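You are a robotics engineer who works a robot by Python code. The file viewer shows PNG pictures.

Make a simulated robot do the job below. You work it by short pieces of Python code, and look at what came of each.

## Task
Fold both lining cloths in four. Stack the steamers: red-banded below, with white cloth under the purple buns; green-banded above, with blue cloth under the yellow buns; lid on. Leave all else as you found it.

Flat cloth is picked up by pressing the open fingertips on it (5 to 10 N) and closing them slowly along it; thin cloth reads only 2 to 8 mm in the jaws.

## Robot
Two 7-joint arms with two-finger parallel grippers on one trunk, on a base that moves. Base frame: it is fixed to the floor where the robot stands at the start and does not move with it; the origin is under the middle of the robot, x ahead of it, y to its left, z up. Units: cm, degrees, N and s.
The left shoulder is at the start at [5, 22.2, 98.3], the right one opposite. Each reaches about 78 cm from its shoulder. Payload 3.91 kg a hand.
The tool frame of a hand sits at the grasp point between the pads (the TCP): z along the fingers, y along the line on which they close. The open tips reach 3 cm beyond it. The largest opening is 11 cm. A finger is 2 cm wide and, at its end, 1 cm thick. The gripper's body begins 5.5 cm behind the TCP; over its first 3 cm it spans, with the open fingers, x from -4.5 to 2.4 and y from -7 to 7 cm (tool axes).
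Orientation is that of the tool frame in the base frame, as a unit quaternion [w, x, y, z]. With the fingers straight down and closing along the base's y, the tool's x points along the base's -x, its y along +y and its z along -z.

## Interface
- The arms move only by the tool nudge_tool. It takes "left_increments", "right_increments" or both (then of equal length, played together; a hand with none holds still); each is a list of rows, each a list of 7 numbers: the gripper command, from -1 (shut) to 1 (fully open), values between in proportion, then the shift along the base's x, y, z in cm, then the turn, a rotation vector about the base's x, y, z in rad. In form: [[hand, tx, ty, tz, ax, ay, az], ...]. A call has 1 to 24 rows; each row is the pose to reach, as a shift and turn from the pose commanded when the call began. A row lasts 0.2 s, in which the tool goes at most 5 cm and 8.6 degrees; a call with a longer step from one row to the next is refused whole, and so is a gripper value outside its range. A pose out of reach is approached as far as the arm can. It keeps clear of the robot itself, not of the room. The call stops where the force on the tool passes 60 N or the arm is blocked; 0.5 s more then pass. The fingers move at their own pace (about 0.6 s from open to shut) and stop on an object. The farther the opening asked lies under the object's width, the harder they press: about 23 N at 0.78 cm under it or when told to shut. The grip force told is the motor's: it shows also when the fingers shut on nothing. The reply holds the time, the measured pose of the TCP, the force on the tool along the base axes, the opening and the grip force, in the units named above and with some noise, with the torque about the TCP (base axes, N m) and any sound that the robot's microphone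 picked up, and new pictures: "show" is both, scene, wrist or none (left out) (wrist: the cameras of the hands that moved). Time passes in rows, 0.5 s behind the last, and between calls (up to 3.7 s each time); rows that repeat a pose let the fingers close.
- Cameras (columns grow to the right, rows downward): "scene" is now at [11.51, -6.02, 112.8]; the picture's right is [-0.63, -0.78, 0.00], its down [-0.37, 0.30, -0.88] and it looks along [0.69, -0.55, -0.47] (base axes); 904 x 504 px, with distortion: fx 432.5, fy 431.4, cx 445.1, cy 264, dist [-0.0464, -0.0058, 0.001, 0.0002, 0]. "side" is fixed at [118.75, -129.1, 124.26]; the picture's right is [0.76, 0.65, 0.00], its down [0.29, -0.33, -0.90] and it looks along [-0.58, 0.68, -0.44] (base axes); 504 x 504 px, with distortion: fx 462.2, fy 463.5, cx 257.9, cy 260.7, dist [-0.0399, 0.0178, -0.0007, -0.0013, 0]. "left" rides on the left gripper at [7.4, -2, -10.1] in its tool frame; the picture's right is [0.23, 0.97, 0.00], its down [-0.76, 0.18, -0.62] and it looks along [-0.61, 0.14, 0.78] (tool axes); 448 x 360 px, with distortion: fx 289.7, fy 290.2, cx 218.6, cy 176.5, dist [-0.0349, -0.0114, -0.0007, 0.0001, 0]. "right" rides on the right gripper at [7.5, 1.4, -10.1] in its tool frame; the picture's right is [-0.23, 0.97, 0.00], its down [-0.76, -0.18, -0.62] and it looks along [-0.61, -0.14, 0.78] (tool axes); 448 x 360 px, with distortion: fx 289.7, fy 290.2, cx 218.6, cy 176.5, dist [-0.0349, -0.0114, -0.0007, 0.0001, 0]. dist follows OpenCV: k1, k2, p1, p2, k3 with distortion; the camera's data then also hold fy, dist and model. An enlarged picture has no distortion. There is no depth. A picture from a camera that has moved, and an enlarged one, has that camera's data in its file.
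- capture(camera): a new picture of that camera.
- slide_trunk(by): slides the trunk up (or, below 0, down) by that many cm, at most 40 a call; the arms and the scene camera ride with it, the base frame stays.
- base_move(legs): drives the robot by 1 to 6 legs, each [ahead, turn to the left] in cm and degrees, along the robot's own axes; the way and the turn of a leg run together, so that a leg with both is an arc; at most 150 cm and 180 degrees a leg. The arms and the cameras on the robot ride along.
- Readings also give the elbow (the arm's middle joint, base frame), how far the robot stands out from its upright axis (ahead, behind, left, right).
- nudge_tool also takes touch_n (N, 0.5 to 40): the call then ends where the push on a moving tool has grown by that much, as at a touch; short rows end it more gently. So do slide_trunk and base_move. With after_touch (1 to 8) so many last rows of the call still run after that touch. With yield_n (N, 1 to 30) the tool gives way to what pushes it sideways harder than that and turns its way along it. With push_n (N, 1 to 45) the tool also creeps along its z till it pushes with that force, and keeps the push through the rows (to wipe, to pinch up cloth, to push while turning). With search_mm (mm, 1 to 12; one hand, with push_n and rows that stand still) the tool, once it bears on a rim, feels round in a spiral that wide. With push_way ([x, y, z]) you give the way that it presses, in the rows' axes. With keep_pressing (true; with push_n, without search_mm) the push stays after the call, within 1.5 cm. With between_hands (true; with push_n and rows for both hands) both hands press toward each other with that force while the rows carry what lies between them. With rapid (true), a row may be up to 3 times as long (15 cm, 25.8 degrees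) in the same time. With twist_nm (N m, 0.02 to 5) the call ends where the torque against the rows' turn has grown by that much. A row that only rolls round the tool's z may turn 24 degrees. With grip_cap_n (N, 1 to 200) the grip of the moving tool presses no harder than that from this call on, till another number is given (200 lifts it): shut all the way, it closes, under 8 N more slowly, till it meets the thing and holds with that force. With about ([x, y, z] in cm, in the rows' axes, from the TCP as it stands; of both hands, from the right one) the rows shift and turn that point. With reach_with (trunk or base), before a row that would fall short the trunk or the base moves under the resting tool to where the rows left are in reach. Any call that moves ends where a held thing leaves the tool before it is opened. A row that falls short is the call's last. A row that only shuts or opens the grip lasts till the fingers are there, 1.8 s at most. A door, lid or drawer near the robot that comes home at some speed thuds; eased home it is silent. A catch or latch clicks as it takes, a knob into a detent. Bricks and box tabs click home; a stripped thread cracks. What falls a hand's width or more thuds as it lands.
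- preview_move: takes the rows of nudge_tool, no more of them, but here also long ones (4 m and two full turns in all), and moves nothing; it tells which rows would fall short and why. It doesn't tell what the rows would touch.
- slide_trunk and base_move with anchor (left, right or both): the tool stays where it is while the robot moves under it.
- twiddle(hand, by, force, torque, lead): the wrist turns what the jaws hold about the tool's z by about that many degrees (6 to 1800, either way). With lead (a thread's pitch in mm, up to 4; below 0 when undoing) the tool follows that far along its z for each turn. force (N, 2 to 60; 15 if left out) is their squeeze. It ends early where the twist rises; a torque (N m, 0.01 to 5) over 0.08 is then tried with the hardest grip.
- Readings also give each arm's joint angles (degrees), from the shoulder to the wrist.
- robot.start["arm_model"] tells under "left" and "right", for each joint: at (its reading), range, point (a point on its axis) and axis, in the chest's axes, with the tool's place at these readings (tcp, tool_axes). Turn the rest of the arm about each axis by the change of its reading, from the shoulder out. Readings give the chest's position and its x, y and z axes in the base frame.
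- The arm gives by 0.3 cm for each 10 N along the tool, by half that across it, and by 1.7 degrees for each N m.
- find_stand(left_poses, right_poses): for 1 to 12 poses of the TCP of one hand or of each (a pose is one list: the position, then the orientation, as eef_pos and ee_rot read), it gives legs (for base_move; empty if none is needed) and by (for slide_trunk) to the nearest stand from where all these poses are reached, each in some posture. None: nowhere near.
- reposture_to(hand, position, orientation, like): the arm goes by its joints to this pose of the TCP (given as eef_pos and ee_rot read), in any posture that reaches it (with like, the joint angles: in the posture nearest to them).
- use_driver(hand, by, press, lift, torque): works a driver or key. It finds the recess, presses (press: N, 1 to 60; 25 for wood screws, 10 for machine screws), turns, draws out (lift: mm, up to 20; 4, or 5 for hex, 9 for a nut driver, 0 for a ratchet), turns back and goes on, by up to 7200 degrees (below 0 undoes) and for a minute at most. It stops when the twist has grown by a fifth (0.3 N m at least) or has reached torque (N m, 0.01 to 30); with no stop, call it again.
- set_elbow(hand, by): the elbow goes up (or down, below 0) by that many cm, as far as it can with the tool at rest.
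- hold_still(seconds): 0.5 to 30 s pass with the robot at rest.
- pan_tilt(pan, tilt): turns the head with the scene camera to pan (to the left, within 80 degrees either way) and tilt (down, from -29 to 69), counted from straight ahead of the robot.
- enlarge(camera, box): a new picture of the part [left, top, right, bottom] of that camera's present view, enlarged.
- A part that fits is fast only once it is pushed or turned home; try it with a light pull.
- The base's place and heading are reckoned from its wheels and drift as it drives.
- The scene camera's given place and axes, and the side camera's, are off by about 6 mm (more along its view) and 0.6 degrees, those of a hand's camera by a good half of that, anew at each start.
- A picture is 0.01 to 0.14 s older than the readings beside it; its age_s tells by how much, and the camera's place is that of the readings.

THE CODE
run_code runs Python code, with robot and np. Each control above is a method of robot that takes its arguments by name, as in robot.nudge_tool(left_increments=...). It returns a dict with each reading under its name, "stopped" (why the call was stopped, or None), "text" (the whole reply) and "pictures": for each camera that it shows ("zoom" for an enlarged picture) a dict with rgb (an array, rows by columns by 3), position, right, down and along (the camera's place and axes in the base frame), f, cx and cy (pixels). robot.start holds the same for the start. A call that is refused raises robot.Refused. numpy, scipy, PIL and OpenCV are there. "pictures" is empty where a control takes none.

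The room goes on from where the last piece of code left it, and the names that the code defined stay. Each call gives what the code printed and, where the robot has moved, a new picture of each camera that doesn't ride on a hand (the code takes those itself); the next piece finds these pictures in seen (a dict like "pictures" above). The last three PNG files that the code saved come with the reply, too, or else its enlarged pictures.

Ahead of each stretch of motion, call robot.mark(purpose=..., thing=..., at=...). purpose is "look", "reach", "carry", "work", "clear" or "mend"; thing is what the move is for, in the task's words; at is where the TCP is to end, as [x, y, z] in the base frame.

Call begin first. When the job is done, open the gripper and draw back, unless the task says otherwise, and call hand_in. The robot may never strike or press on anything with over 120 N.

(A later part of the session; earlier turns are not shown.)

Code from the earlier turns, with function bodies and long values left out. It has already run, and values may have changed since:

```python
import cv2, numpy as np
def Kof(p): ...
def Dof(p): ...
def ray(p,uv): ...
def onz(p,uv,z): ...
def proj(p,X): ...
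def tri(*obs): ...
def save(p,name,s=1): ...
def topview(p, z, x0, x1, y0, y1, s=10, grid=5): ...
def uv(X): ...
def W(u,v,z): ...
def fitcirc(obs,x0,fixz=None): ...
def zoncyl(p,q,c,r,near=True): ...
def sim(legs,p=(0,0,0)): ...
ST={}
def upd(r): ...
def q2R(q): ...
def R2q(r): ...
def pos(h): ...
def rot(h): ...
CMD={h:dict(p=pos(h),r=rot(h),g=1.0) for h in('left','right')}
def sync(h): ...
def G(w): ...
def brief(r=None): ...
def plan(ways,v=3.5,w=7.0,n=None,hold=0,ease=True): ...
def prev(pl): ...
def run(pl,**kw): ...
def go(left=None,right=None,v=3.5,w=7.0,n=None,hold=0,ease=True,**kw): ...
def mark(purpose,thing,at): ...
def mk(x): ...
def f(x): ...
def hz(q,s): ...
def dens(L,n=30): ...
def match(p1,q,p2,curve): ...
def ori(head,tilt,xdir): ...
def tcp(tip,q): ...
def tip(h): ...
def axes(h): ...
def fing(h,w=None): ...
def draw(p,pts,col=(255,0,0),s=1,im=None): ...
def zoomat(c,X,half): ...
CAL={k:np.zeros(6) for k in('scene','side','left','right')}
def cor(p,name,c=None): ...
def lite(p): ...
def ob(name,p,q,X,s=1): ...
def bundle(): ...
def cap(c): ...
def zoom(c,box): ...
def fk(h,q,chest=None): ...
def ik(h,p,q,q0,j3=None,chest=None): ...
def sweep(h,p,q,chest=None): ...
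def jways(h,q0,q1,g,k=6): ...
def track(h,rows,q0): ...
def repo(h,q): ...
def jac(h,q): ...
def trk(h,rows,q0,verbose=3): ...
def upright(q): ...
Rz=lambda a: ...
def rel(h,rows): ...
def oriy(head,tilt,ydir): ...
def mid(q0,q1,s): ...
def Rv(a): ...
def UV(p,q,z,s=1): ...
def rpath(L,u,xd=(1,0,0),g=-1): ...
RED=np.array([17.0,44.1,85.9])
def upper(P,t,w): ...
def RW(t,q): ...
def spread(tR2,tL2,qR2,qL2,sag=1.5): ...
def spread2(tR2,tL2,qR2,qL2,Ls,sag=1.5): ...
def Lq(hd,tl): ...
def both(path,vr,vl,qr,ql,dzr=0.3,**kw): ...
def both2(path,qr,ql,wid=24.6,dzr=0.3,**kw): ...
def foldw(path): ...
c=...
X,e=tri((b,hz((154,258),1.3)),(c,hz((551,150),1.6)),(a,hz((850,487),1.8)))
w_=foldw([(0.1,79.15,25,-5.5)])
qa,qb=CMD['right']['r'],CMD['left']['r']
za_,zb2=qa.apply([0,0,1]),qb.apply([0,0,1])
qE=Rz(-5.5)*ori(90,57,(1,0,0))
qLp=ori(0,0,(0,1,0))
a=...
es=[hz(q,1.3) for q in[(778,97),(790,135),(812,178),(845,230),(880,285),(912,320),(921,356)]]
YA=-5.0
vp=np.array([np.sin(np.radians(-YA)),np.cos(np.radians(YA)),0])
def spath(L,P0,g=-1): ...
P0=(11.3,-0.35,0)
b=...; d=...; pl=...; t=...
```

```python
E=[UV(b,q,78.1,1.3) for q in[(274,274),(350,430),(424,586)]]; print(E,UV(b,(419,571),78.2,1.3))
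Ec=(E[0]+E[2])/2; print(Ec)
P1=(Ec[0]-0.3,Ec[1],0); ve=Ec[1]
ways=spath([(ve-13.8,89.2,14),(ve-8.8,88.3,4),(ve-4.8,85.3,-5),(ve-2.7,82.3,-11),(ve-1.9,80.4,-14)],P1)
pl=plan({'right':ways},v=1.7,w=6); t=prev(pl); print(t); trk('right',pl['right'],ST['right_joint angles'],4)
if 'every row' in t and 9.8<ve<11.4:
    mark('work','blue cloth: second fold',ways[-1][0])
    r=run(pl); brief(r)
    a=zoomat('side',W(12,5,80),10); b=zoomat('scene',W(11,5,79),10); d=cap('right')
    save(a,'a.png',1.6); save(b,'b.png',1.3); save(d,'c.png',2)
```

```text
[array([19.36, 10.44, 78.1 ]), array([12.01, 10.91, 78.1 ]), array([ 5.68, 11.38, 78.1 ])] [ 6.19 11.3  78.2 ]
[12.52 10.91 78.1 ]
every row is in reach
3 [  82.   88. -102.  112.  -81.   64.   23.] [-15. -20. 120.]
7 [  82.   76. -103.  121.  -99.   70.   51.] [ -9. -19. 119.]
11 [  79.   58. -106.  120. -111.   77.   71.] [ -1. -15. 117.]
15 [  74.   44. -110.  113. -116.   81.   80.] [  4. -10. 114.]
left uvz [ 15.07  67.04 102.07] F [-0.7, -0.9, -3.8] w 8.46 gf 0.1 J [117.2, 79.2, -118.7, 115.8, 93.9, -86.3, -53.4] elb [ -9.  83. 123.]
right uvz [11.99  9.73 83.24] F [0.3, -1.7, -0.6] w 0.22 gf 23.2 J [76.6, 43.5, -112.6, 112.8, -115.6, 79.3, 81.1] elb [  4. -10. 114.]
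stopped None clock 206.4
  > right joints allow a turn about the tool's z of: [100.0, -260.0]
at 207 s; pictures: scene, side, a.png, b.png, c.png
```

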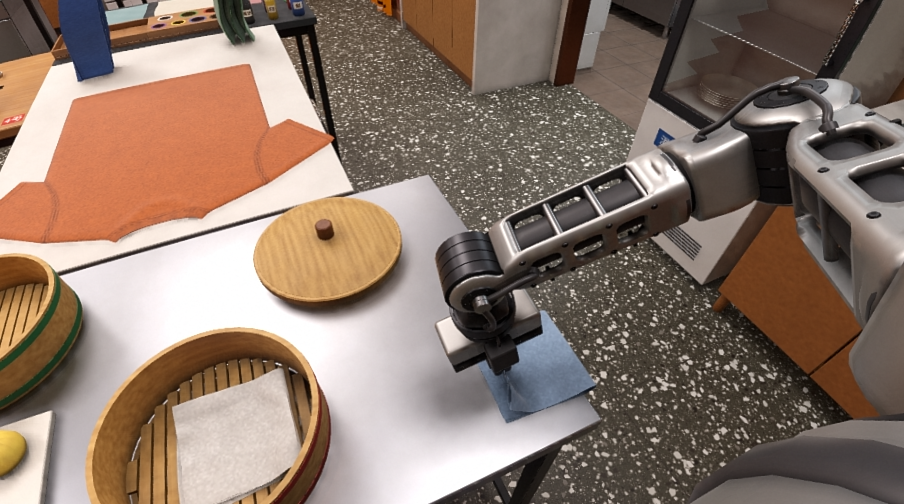

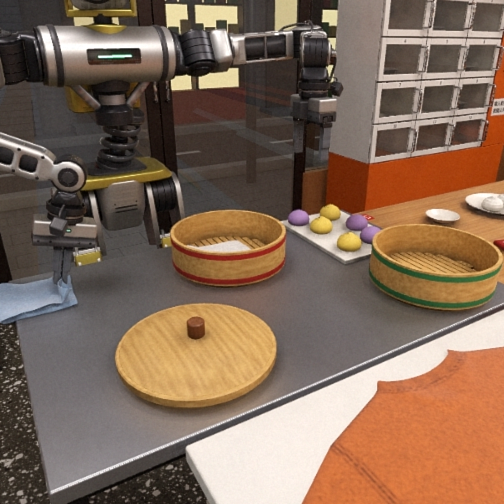

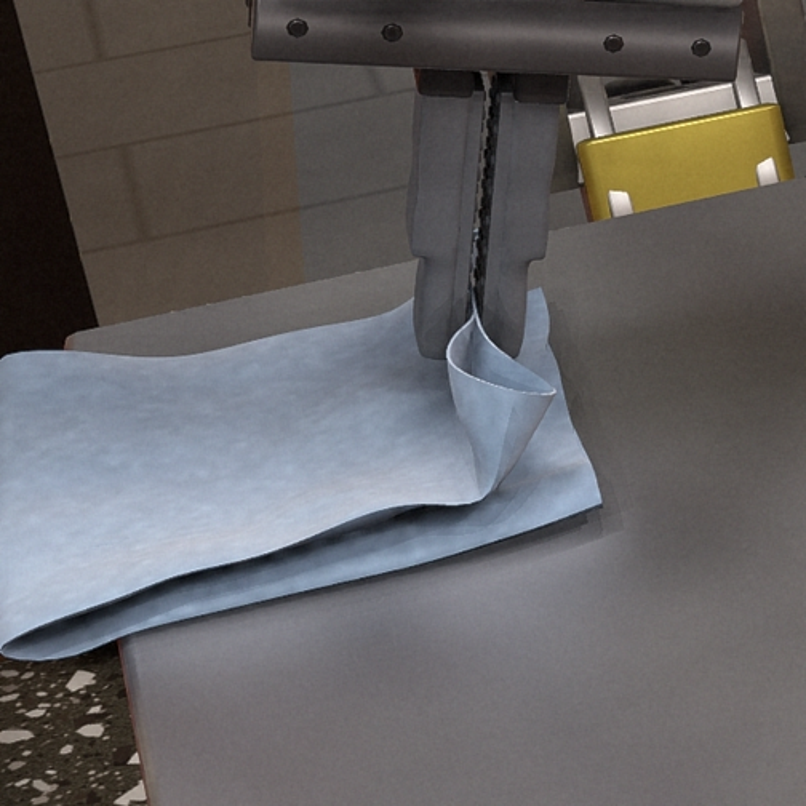

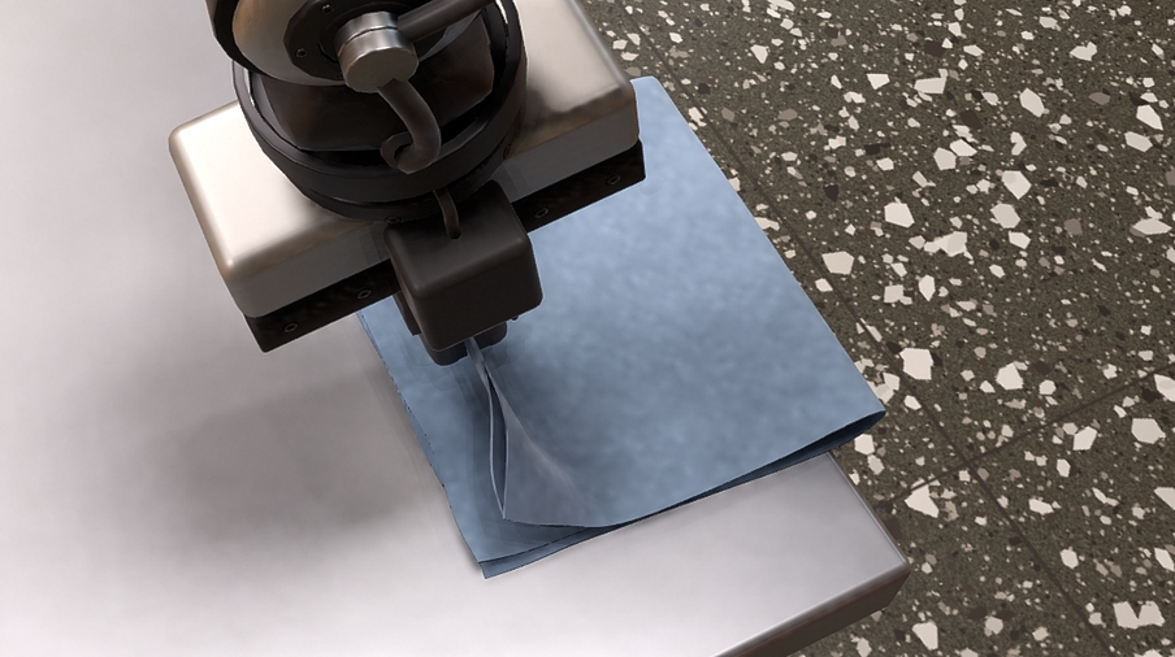

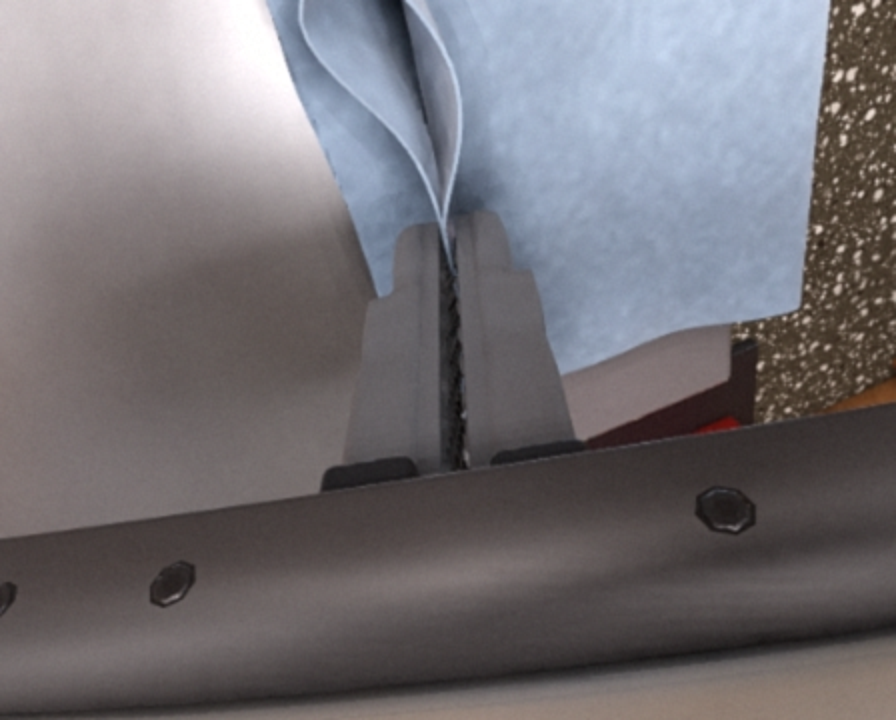

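```python
import inspect
print(uv(tip('right')), ST['right_opening'] if 'right_opening' in ST else list(ST.keys()))
p=cap('scene'); save(p,'s.png',1)
```

```text
[-45.81  97.47  80.33] ['stopped', 'clock', 'left_eef_pos', 'left_ee_rot', 'left_contact_force', 'left_torque', 'left_gripper_width', 'left_gripper_force', 'left_joint angles', 'left_elbow', 'right_eef_pos', 'right_ee_rot', 'right_contact_force', 'right_torque', 'right_gripper_width', 'right_gripper_force', 'right_joint angles', 'right_elbow', 'trunk travel left (down, up)', 'robot x, y, heading', 'stands out', 'chest position', 'chest axes', 'head pan, tilt', "right joints allow a turn about the tool's z of", "left joints allow a turn about the tool's z of", 'left_mean force', 'right_mean force', 'left hand out of reach, approached as far as the arm can', 'stopped in row 11 (right hand)']
at 207 s; pictures: s.png
```

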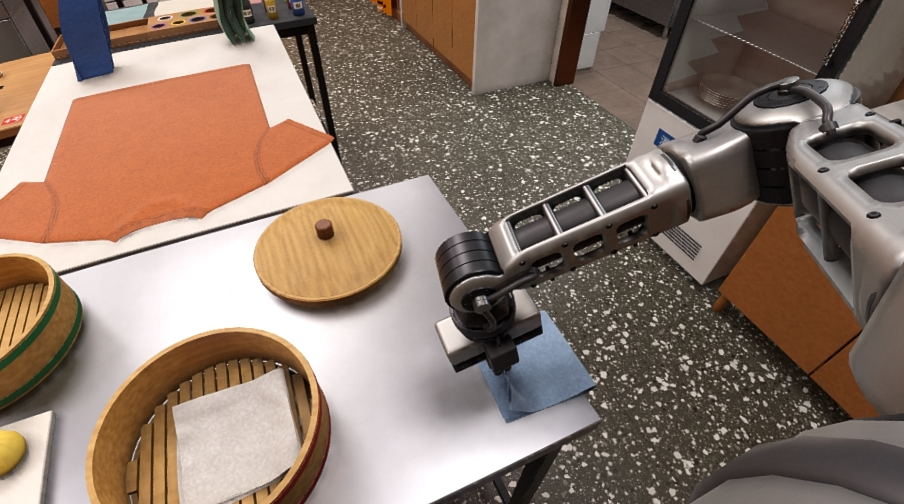

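```python
print(tip('right'),ve,P1,YA,vp)
brief()
z=zoomat('scene',W(12,6,79),13); save(z,'z1.png',1)
z2=zoomat('side',W(12,6,79),13); save(z2,'z2.png',1)
p=cap('right'); save(p,'r.png',2)
pl=plan({'right':spath([(ve-1.8,79.2,-16)],P1)},v=0.8,n=3)
print([uv(a+3*b.apply([0,0,1])).round(2) for a,b,c in pl['right']])
```

```text
[11.93  9.01 80.33] 10.905815227305308 (np.float64(12.224273537168013), np.float64(10.905815227305308), 0) -5.0 [0.09 1.   0.  ]
left uvz [ 15.07  67.04 102.07] F [-0.7, -0.9, -3.8] w 8.46 gf 0.1 J [117.2, 79.2, -118.7, 115.8, 93.9, -86.3, -53.4] elb [ -9.  83. 123.]
right uvz [11.99  9.73 83.24] F [0.3, -1.7, -0.6] w 0.22 gf 23.2 J [76.6, 43.5, -112.6, 112.8, -115.6, 79.3, 81.1] elb [  4. -10. 114.]
stopped None clock 206.4
[array([12.06,  9.05, 80.  ]), array([12.06,  9.08, 79.6 ]), array([12.07,  9.11, 79.2 ])]
at 207 s; pictures: z1.png, z2.png, r.png
```

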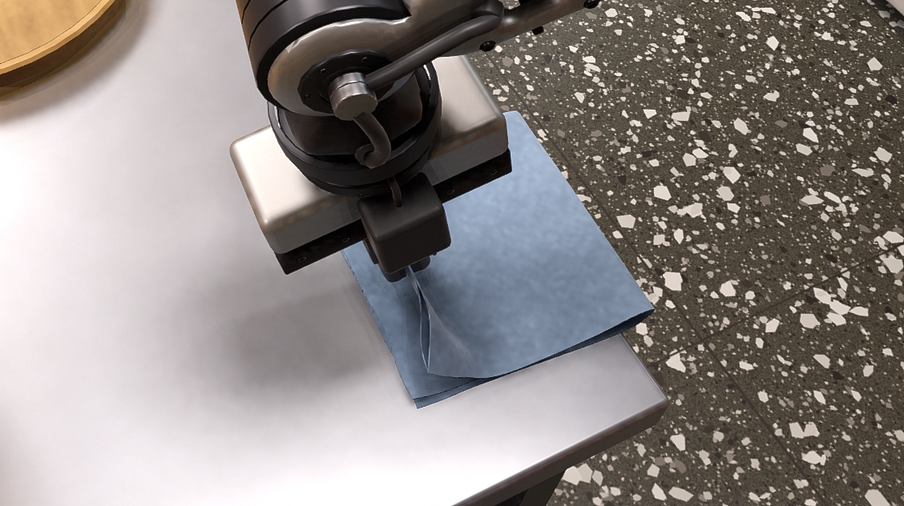

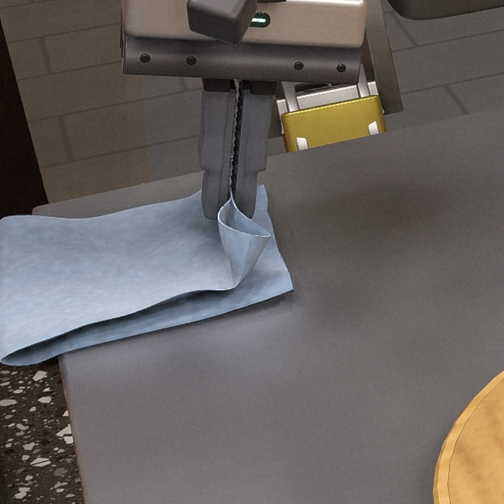

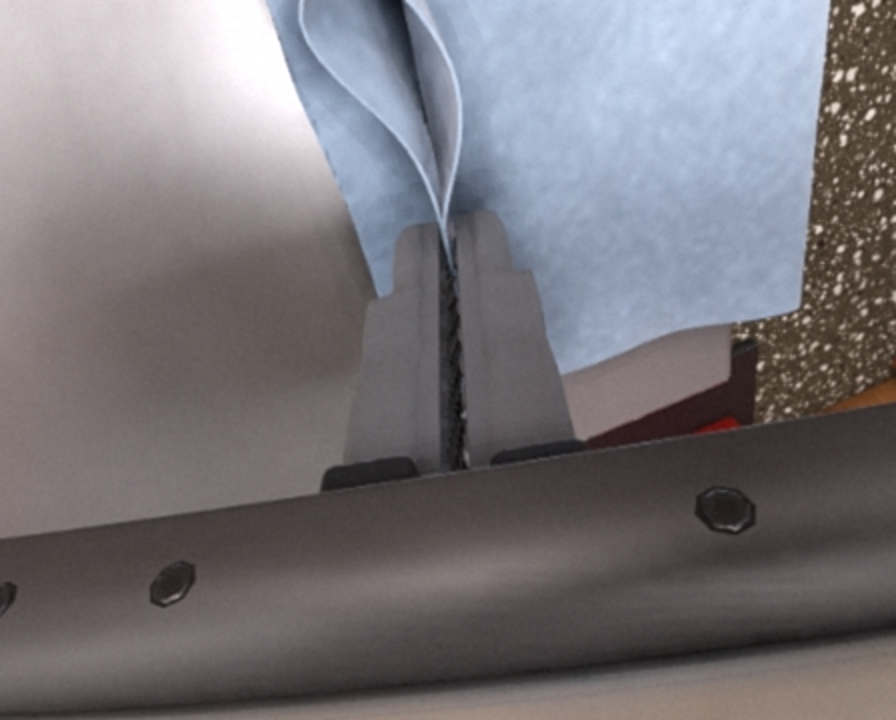

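```python
L=spath([(ve-1.8,79.2,-16)],P1)
mark('work','blue cloth',L[-1][0])
r=go(right=L,v=0.8,n=3)
L2=spath([(ve-0.5,82.5,-15),(5,86.5,10)],P1,g=G(2.2))
L2[-1]=(L2[-1][0],L2[-1][1],G(4))
mark('clear','blue cloth',L2[-1][0])
r=go(right=[(None,None,G(2.2))],n=1,hold=1,ease=False)
r=go(right=L2,v=[1.5,3],w=6)
brief(r)
z=zoomat('scene',W(12,6,79),13); save(z,'z1.png',1)
z2=zoomat('side',W(12,6,79),13); save(z2,'z2.png',1)
p=cap('right'); save(p,'r.png',2)
```

```text
left uvz [ 15.06  67.04 102.07] F [-0.7, 1.8, -3.6] w 8.46 gf 0.0 J [117.2, 79.2, -118.7, 115.8, 93.9, -86.3, -53.4] elb [ -9.  83. 123.]
right uvz [11.56  4.49 89.38] F [0.9, -0.2, 0.4] w 4.02 gf 0.0 J [80.7, 71.7, -105.6, 120.9, -99.8, 62.5, 53.3] elb [ -7. -19. 118.]
stopped None clock 211.0
  > right joints allow a turn about the tool's z of: [120.0, -220.0]
at 211 s; pictures: scene, side, z1.png, z2.png, r.png
```

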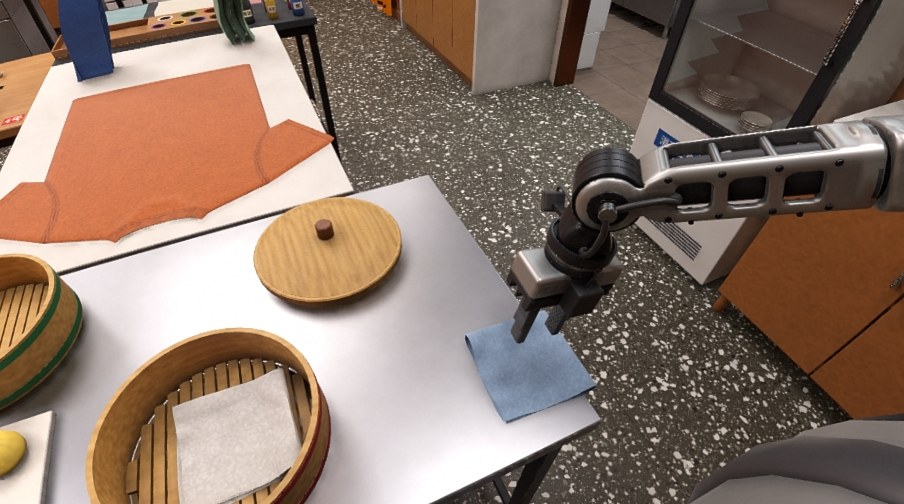

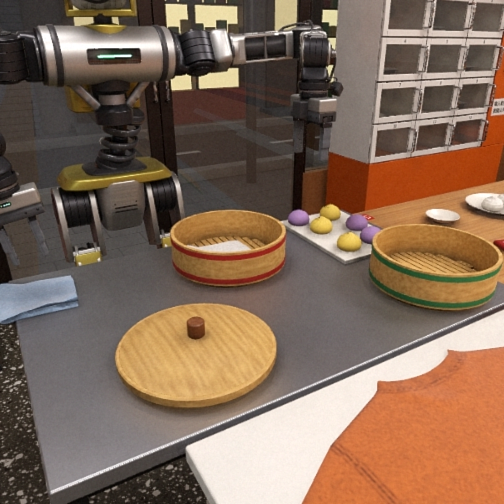

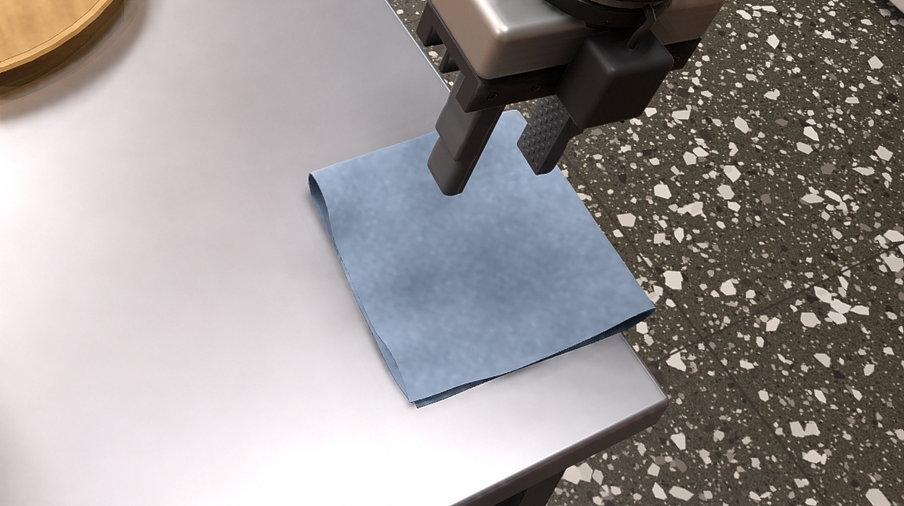

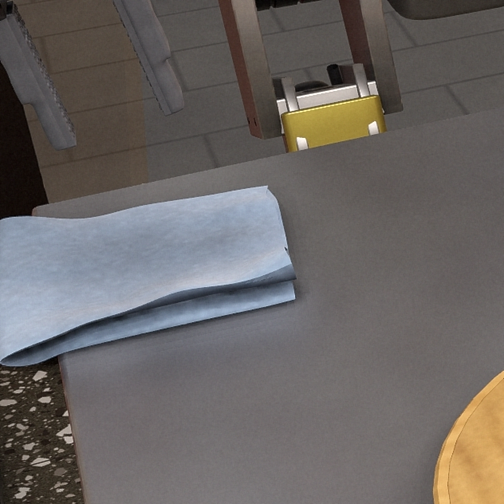

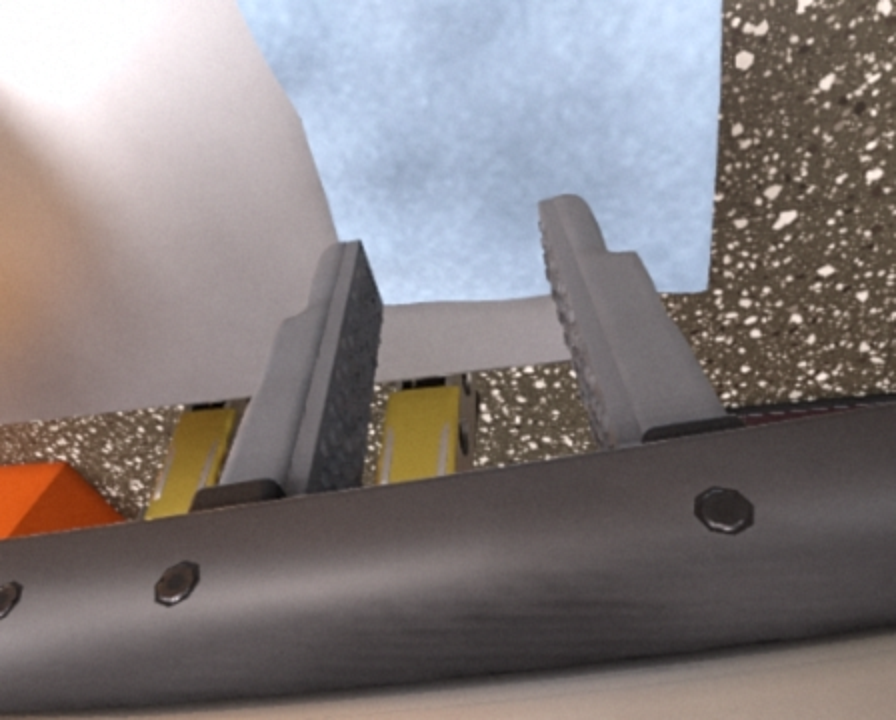

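```python
pL=cap('left'); save(pL,'l.png',2)
zS=zoomat('side',W(17,76,80),14); save(zS,'z1.png',2)
zL=zoom('left',[0,0,448,360]); print(zL['rgb'].shape)
zG=zoomat('side',W(45.7,76.7,82),16); save(zG,'z2.png',2)
print(uv(pL['position']))
```

```text
(358, 448, 3)
[ 13.24  74.49 112.07]
at 211 s; pictures: l.png, z1.png, z2.png
```

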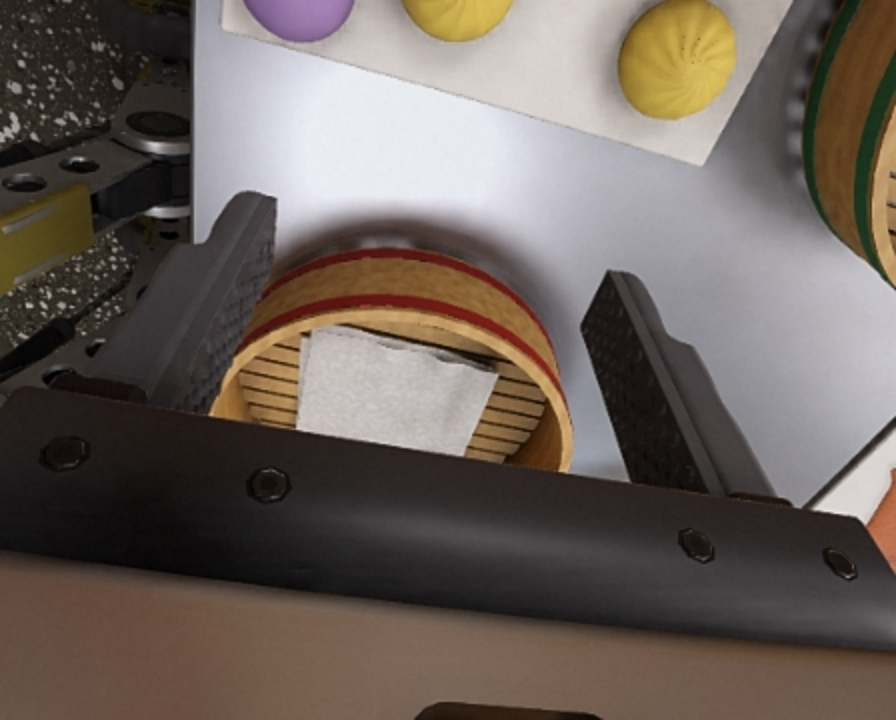

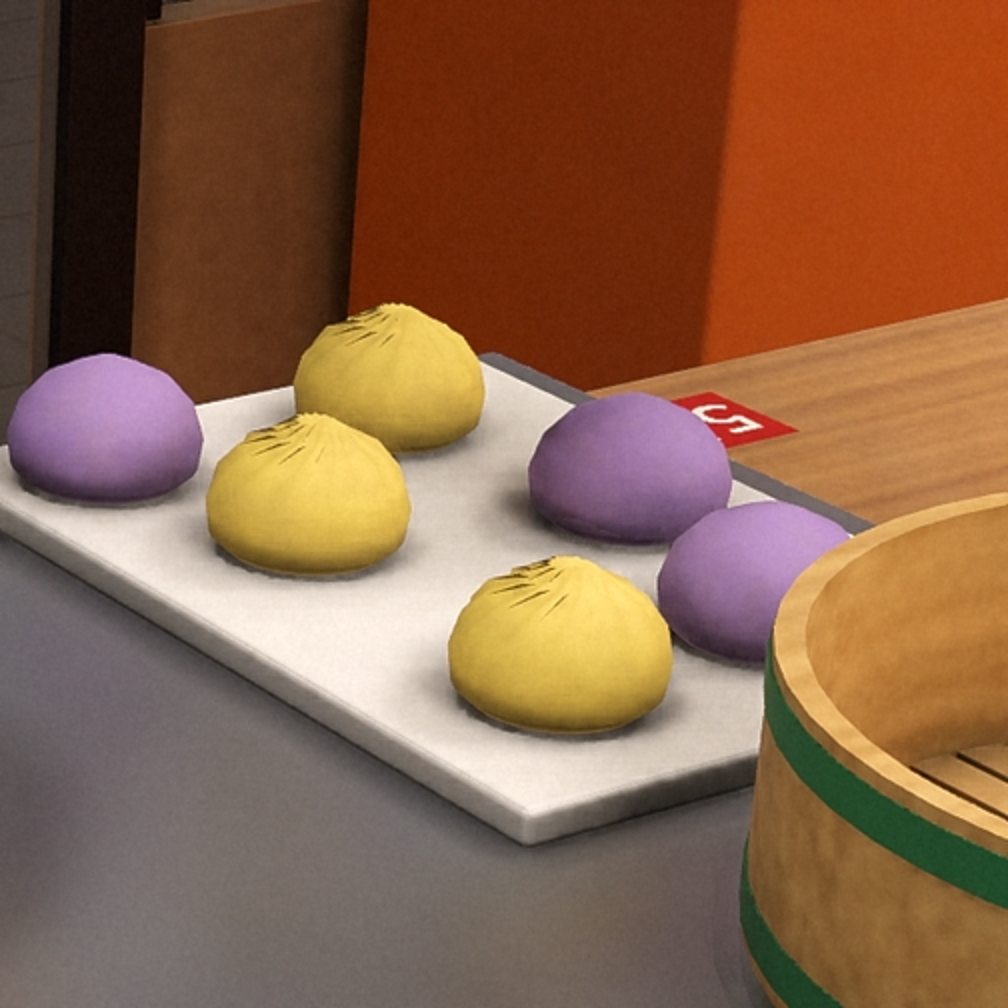

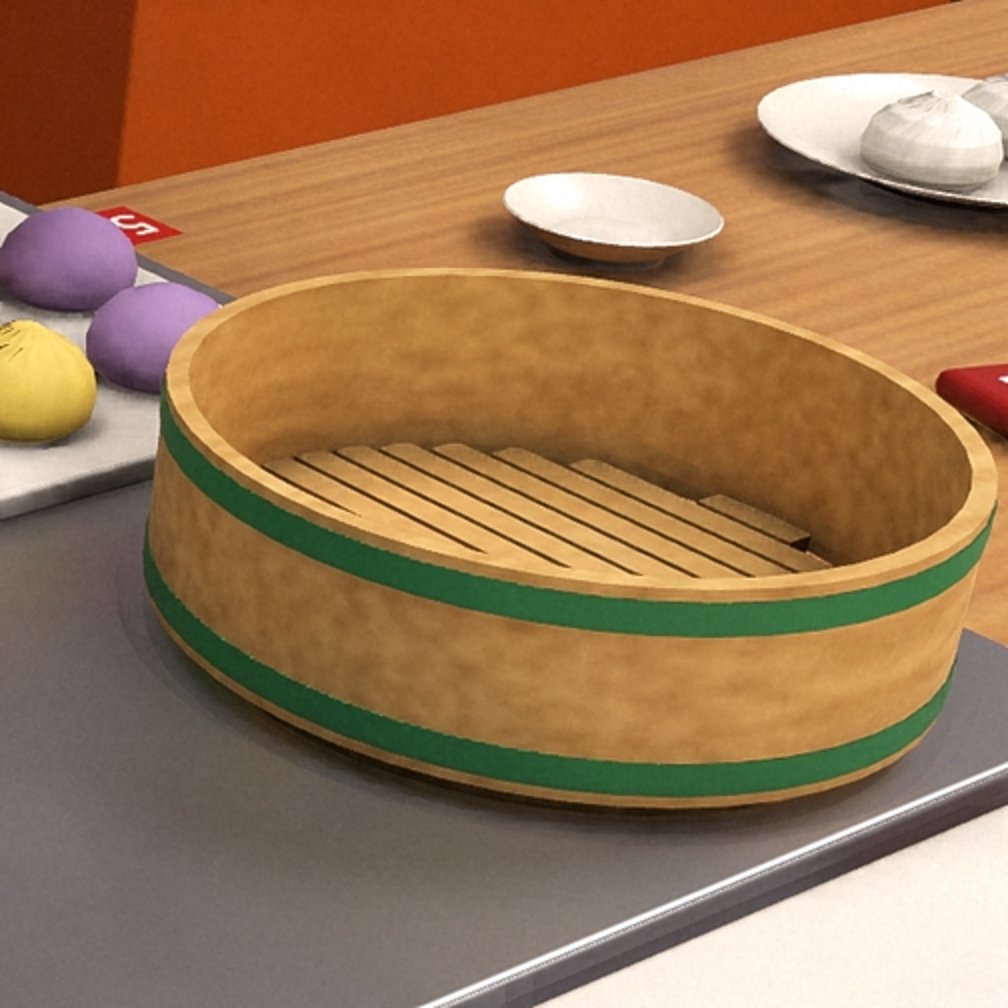

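```python
mark('look','buns',pos('left'))
r=upd(robot.pan_tilt(pan=32,tilt=48))
pS=cap('scene'); print(uv(pS['position']))
zT=zoomat('scene',W(17,76,80),13); save(zT,'z1.png',1.5)
```

```text
[-10.86  35.5  132.33]
at 213 s; pictures: scene, side, z1.png
```

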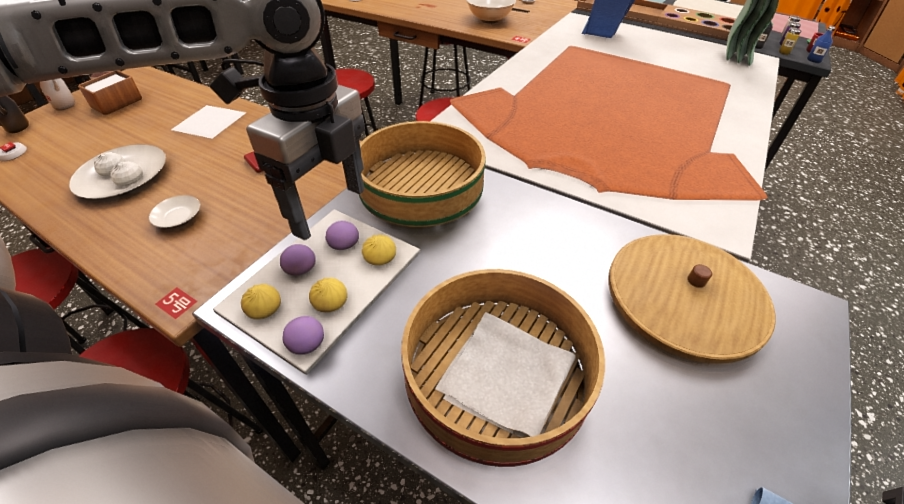

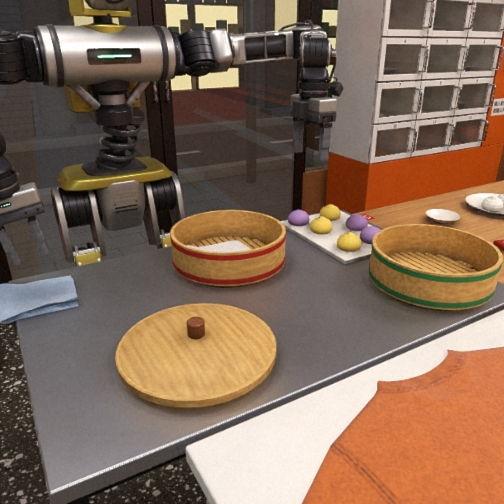

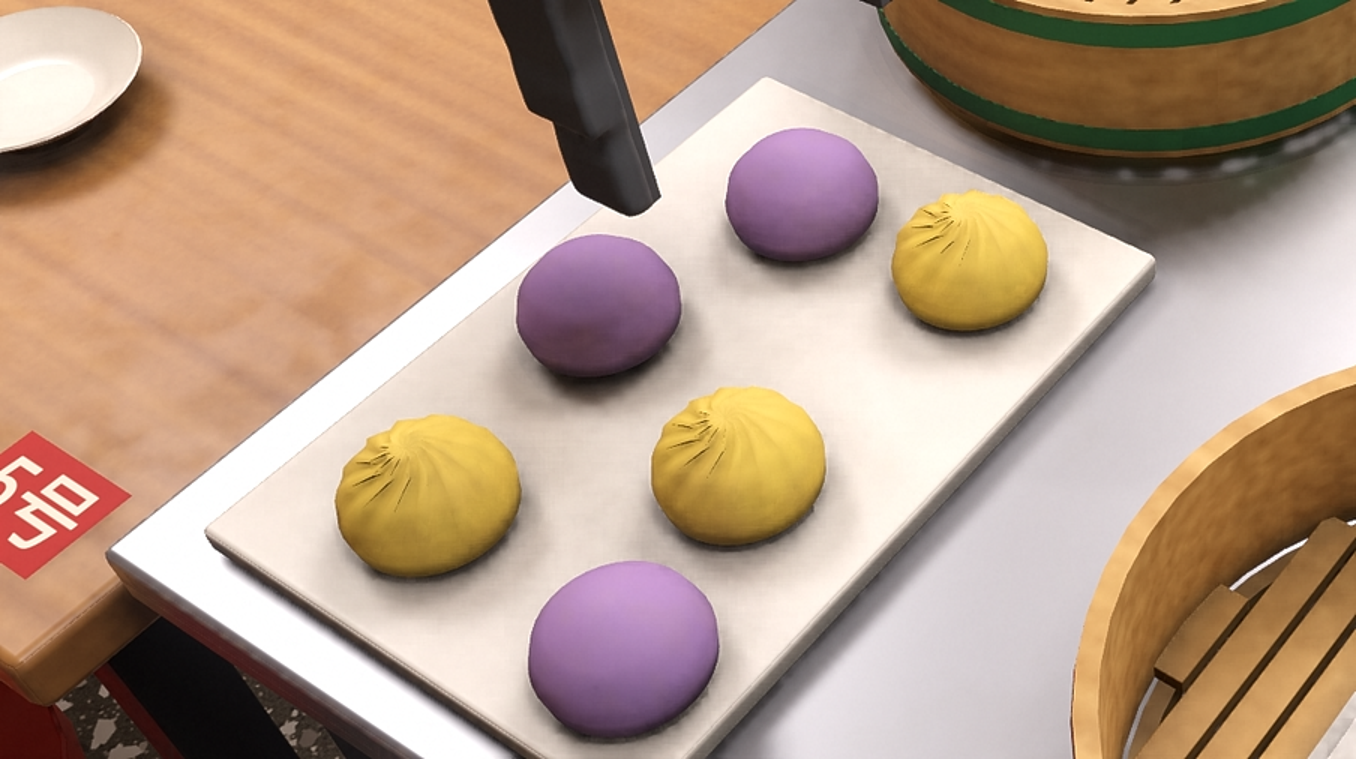

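```python
sc={'P1':(623,648),'P2':(598,305),'P3':(802,194),'Y1':(428,496),'Y2':(738,465),'Y3':(969,260)}
sd={'P1':(105,428),'P2':(630,467),'P3':(763,581),'Y1':(390,378),'Y2':(308,495),'Y3':(560,646)}
wd={'P1':196,'P2':203,'P3':212,'Y1':191,'Y2':204,'Y3':223}
BUN={}
for k in sc:
    X,e=tri((zT,hz(sc[k],1.5)),(zS,hz(sd[k],2)))
    d=(X-zS['position'])@zS['along']
    BUN[k]=uv(X); print(k,uv(X),e,'dia',round(wd[k]/2*d/zS['f'],2))
# tops of yellow
for a,b in[((400,432),(392,304)),((725,402),(310,414)),((965,203),(563,556))]:
    X,e=tri((zT,hz(a,1.5)),(zS,hz(b,2))); print('top',uv(X),e)
X,e=tri((zT,hz((1153,258),1.5)),(zS,hz((527,815),2))); print('tray corner',uv(X),e)
for q in[(1153,258),(766,77),(207,530)]: print(UV(zT,q,X[2],1.5))
print(UV(pS,(306,370),X[2]))
# left cam
for k,q in{'Y3':(678,59)}.items(): print(k,UV(pL,q,BUN[k][2],2))
zR=zoomat('scene',W(17,44,82),15); save(zR,'z1.png',1.5)
zG1=zoomat('scene',W(45.7,76.7,82),13); save(zG1,'z2.png',1.5)
```

```text
P1 [ 7.22 69.5  80.69] [0.3, 0.3] dia 5.69
P2 [17.42 80.46 80.7 ] [0.33, 0.33] dia 5.75
P3 [25.6  77.91 80.72] [0.36, 0.36] dia 5.62
Y1 [ 8.23 79.13 80.73] [0.29, 0.29] dia 5.71
Y2 [14.51 71.29 80.72] [0.3, 0.3] dia 5.68
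Y3 [26.14 70.47 80.7 ] [0.32, 0.32] dia 5.71
top [ 8.41 79.16 83.37] [0.64, 0.64]
top [14.78 71.21 83.41] [0.56, 0.56]
top [26.29 70.3  83.39] [0.47, 0.47]
tray corner [30.92 65.59 79.15] [0.38, 0.38]
[31.21 66.   79.15]
[31.62 85.53 79.15]
[ 4.11 86.08 79.15]
[ 3.92 66.54 79.15]
Y3 [26.17 71.13 80.7 ]
at 213 s; pictures: z1.png, z2.png
```

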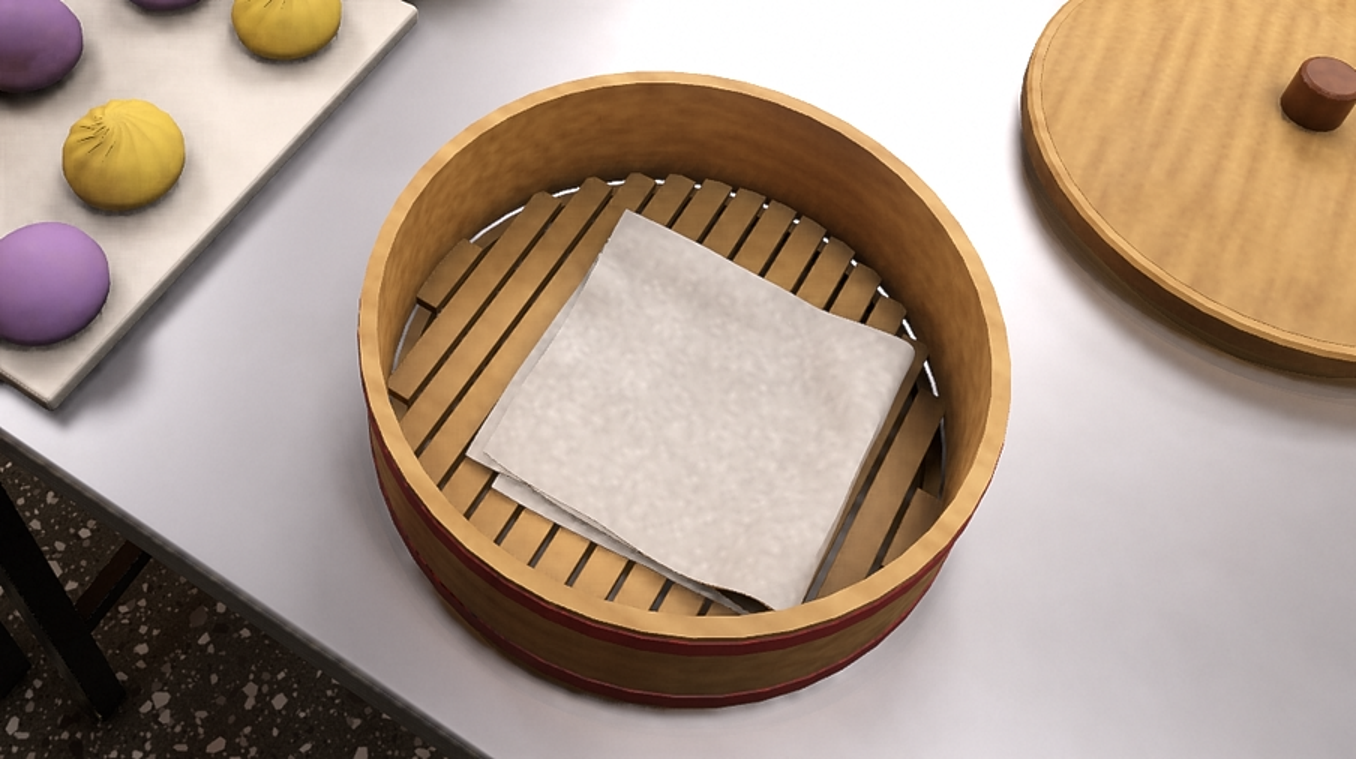

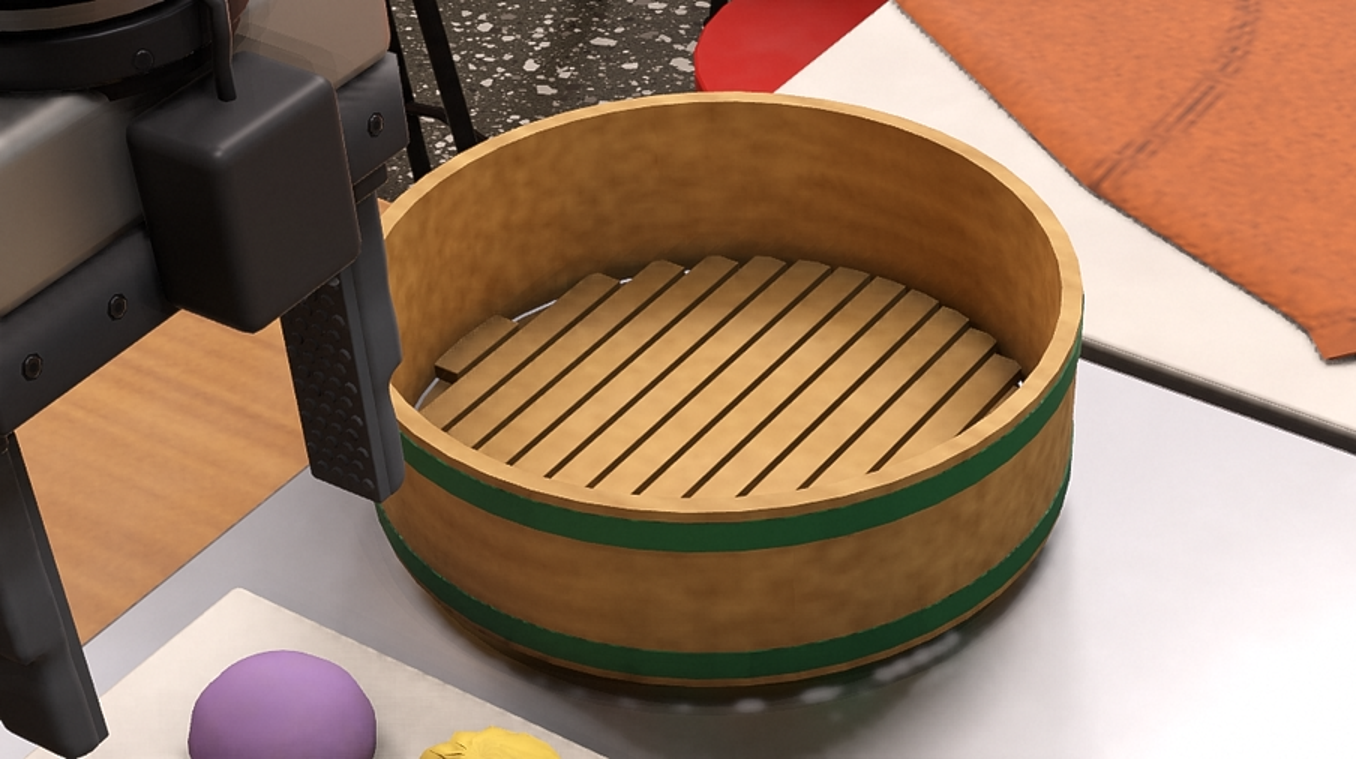

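```python
print(CAL)
zF=zoomat('scene',pos('left'),9)
zF2=zoomat('side',pos('left'),9)
def circ(c,r,z,n=72): return np.array([W(c[0]+r*np.cos(a),c[1]+r*np.sin(a),z) for a in np.linspace(0,2*np.pi,n,endpoint=False)])
def dots(p,X,name,s=1.5,col=(255,0,0)):
    im=cv2.resize(np.array(p['rgb'],np.uint8),None,fx=s,fy=s,interpolation=cv2.INTER_CUBIC)
    for q in proj(p,np.array(X)):
        cv2.circle(im,(int(round((q[0]+.5)*s-.5)),int(round((q[1]+.5)*s-.5))),2,col,-1)
    save(im,name)
dots(zF,fing('left'),'z1.png'); dots(zF2,fing('left'),'z2.png',2)
dots(zR,np.vstack([circ(RED,11.7,85.9),circ(RED,12.45,85.9)]),'z3.png')
```

```text
{'scene': array([ 0.38, -0.34, -0.36,  0.34, -0.27, -0.47]), 'side': array([-1.21,  0.22,  1.09,  0.11,  0.42,  0.65]), 'left': array([ 0.1 , -0.09,  0.01,  0.03,  0.03, -0.01]), 'right': array([-0.05,  0.18,  0.21, -0.12, -0.05,  0.02])}
at 213 s; pictures: z1.png, z2.png, z3.png
```

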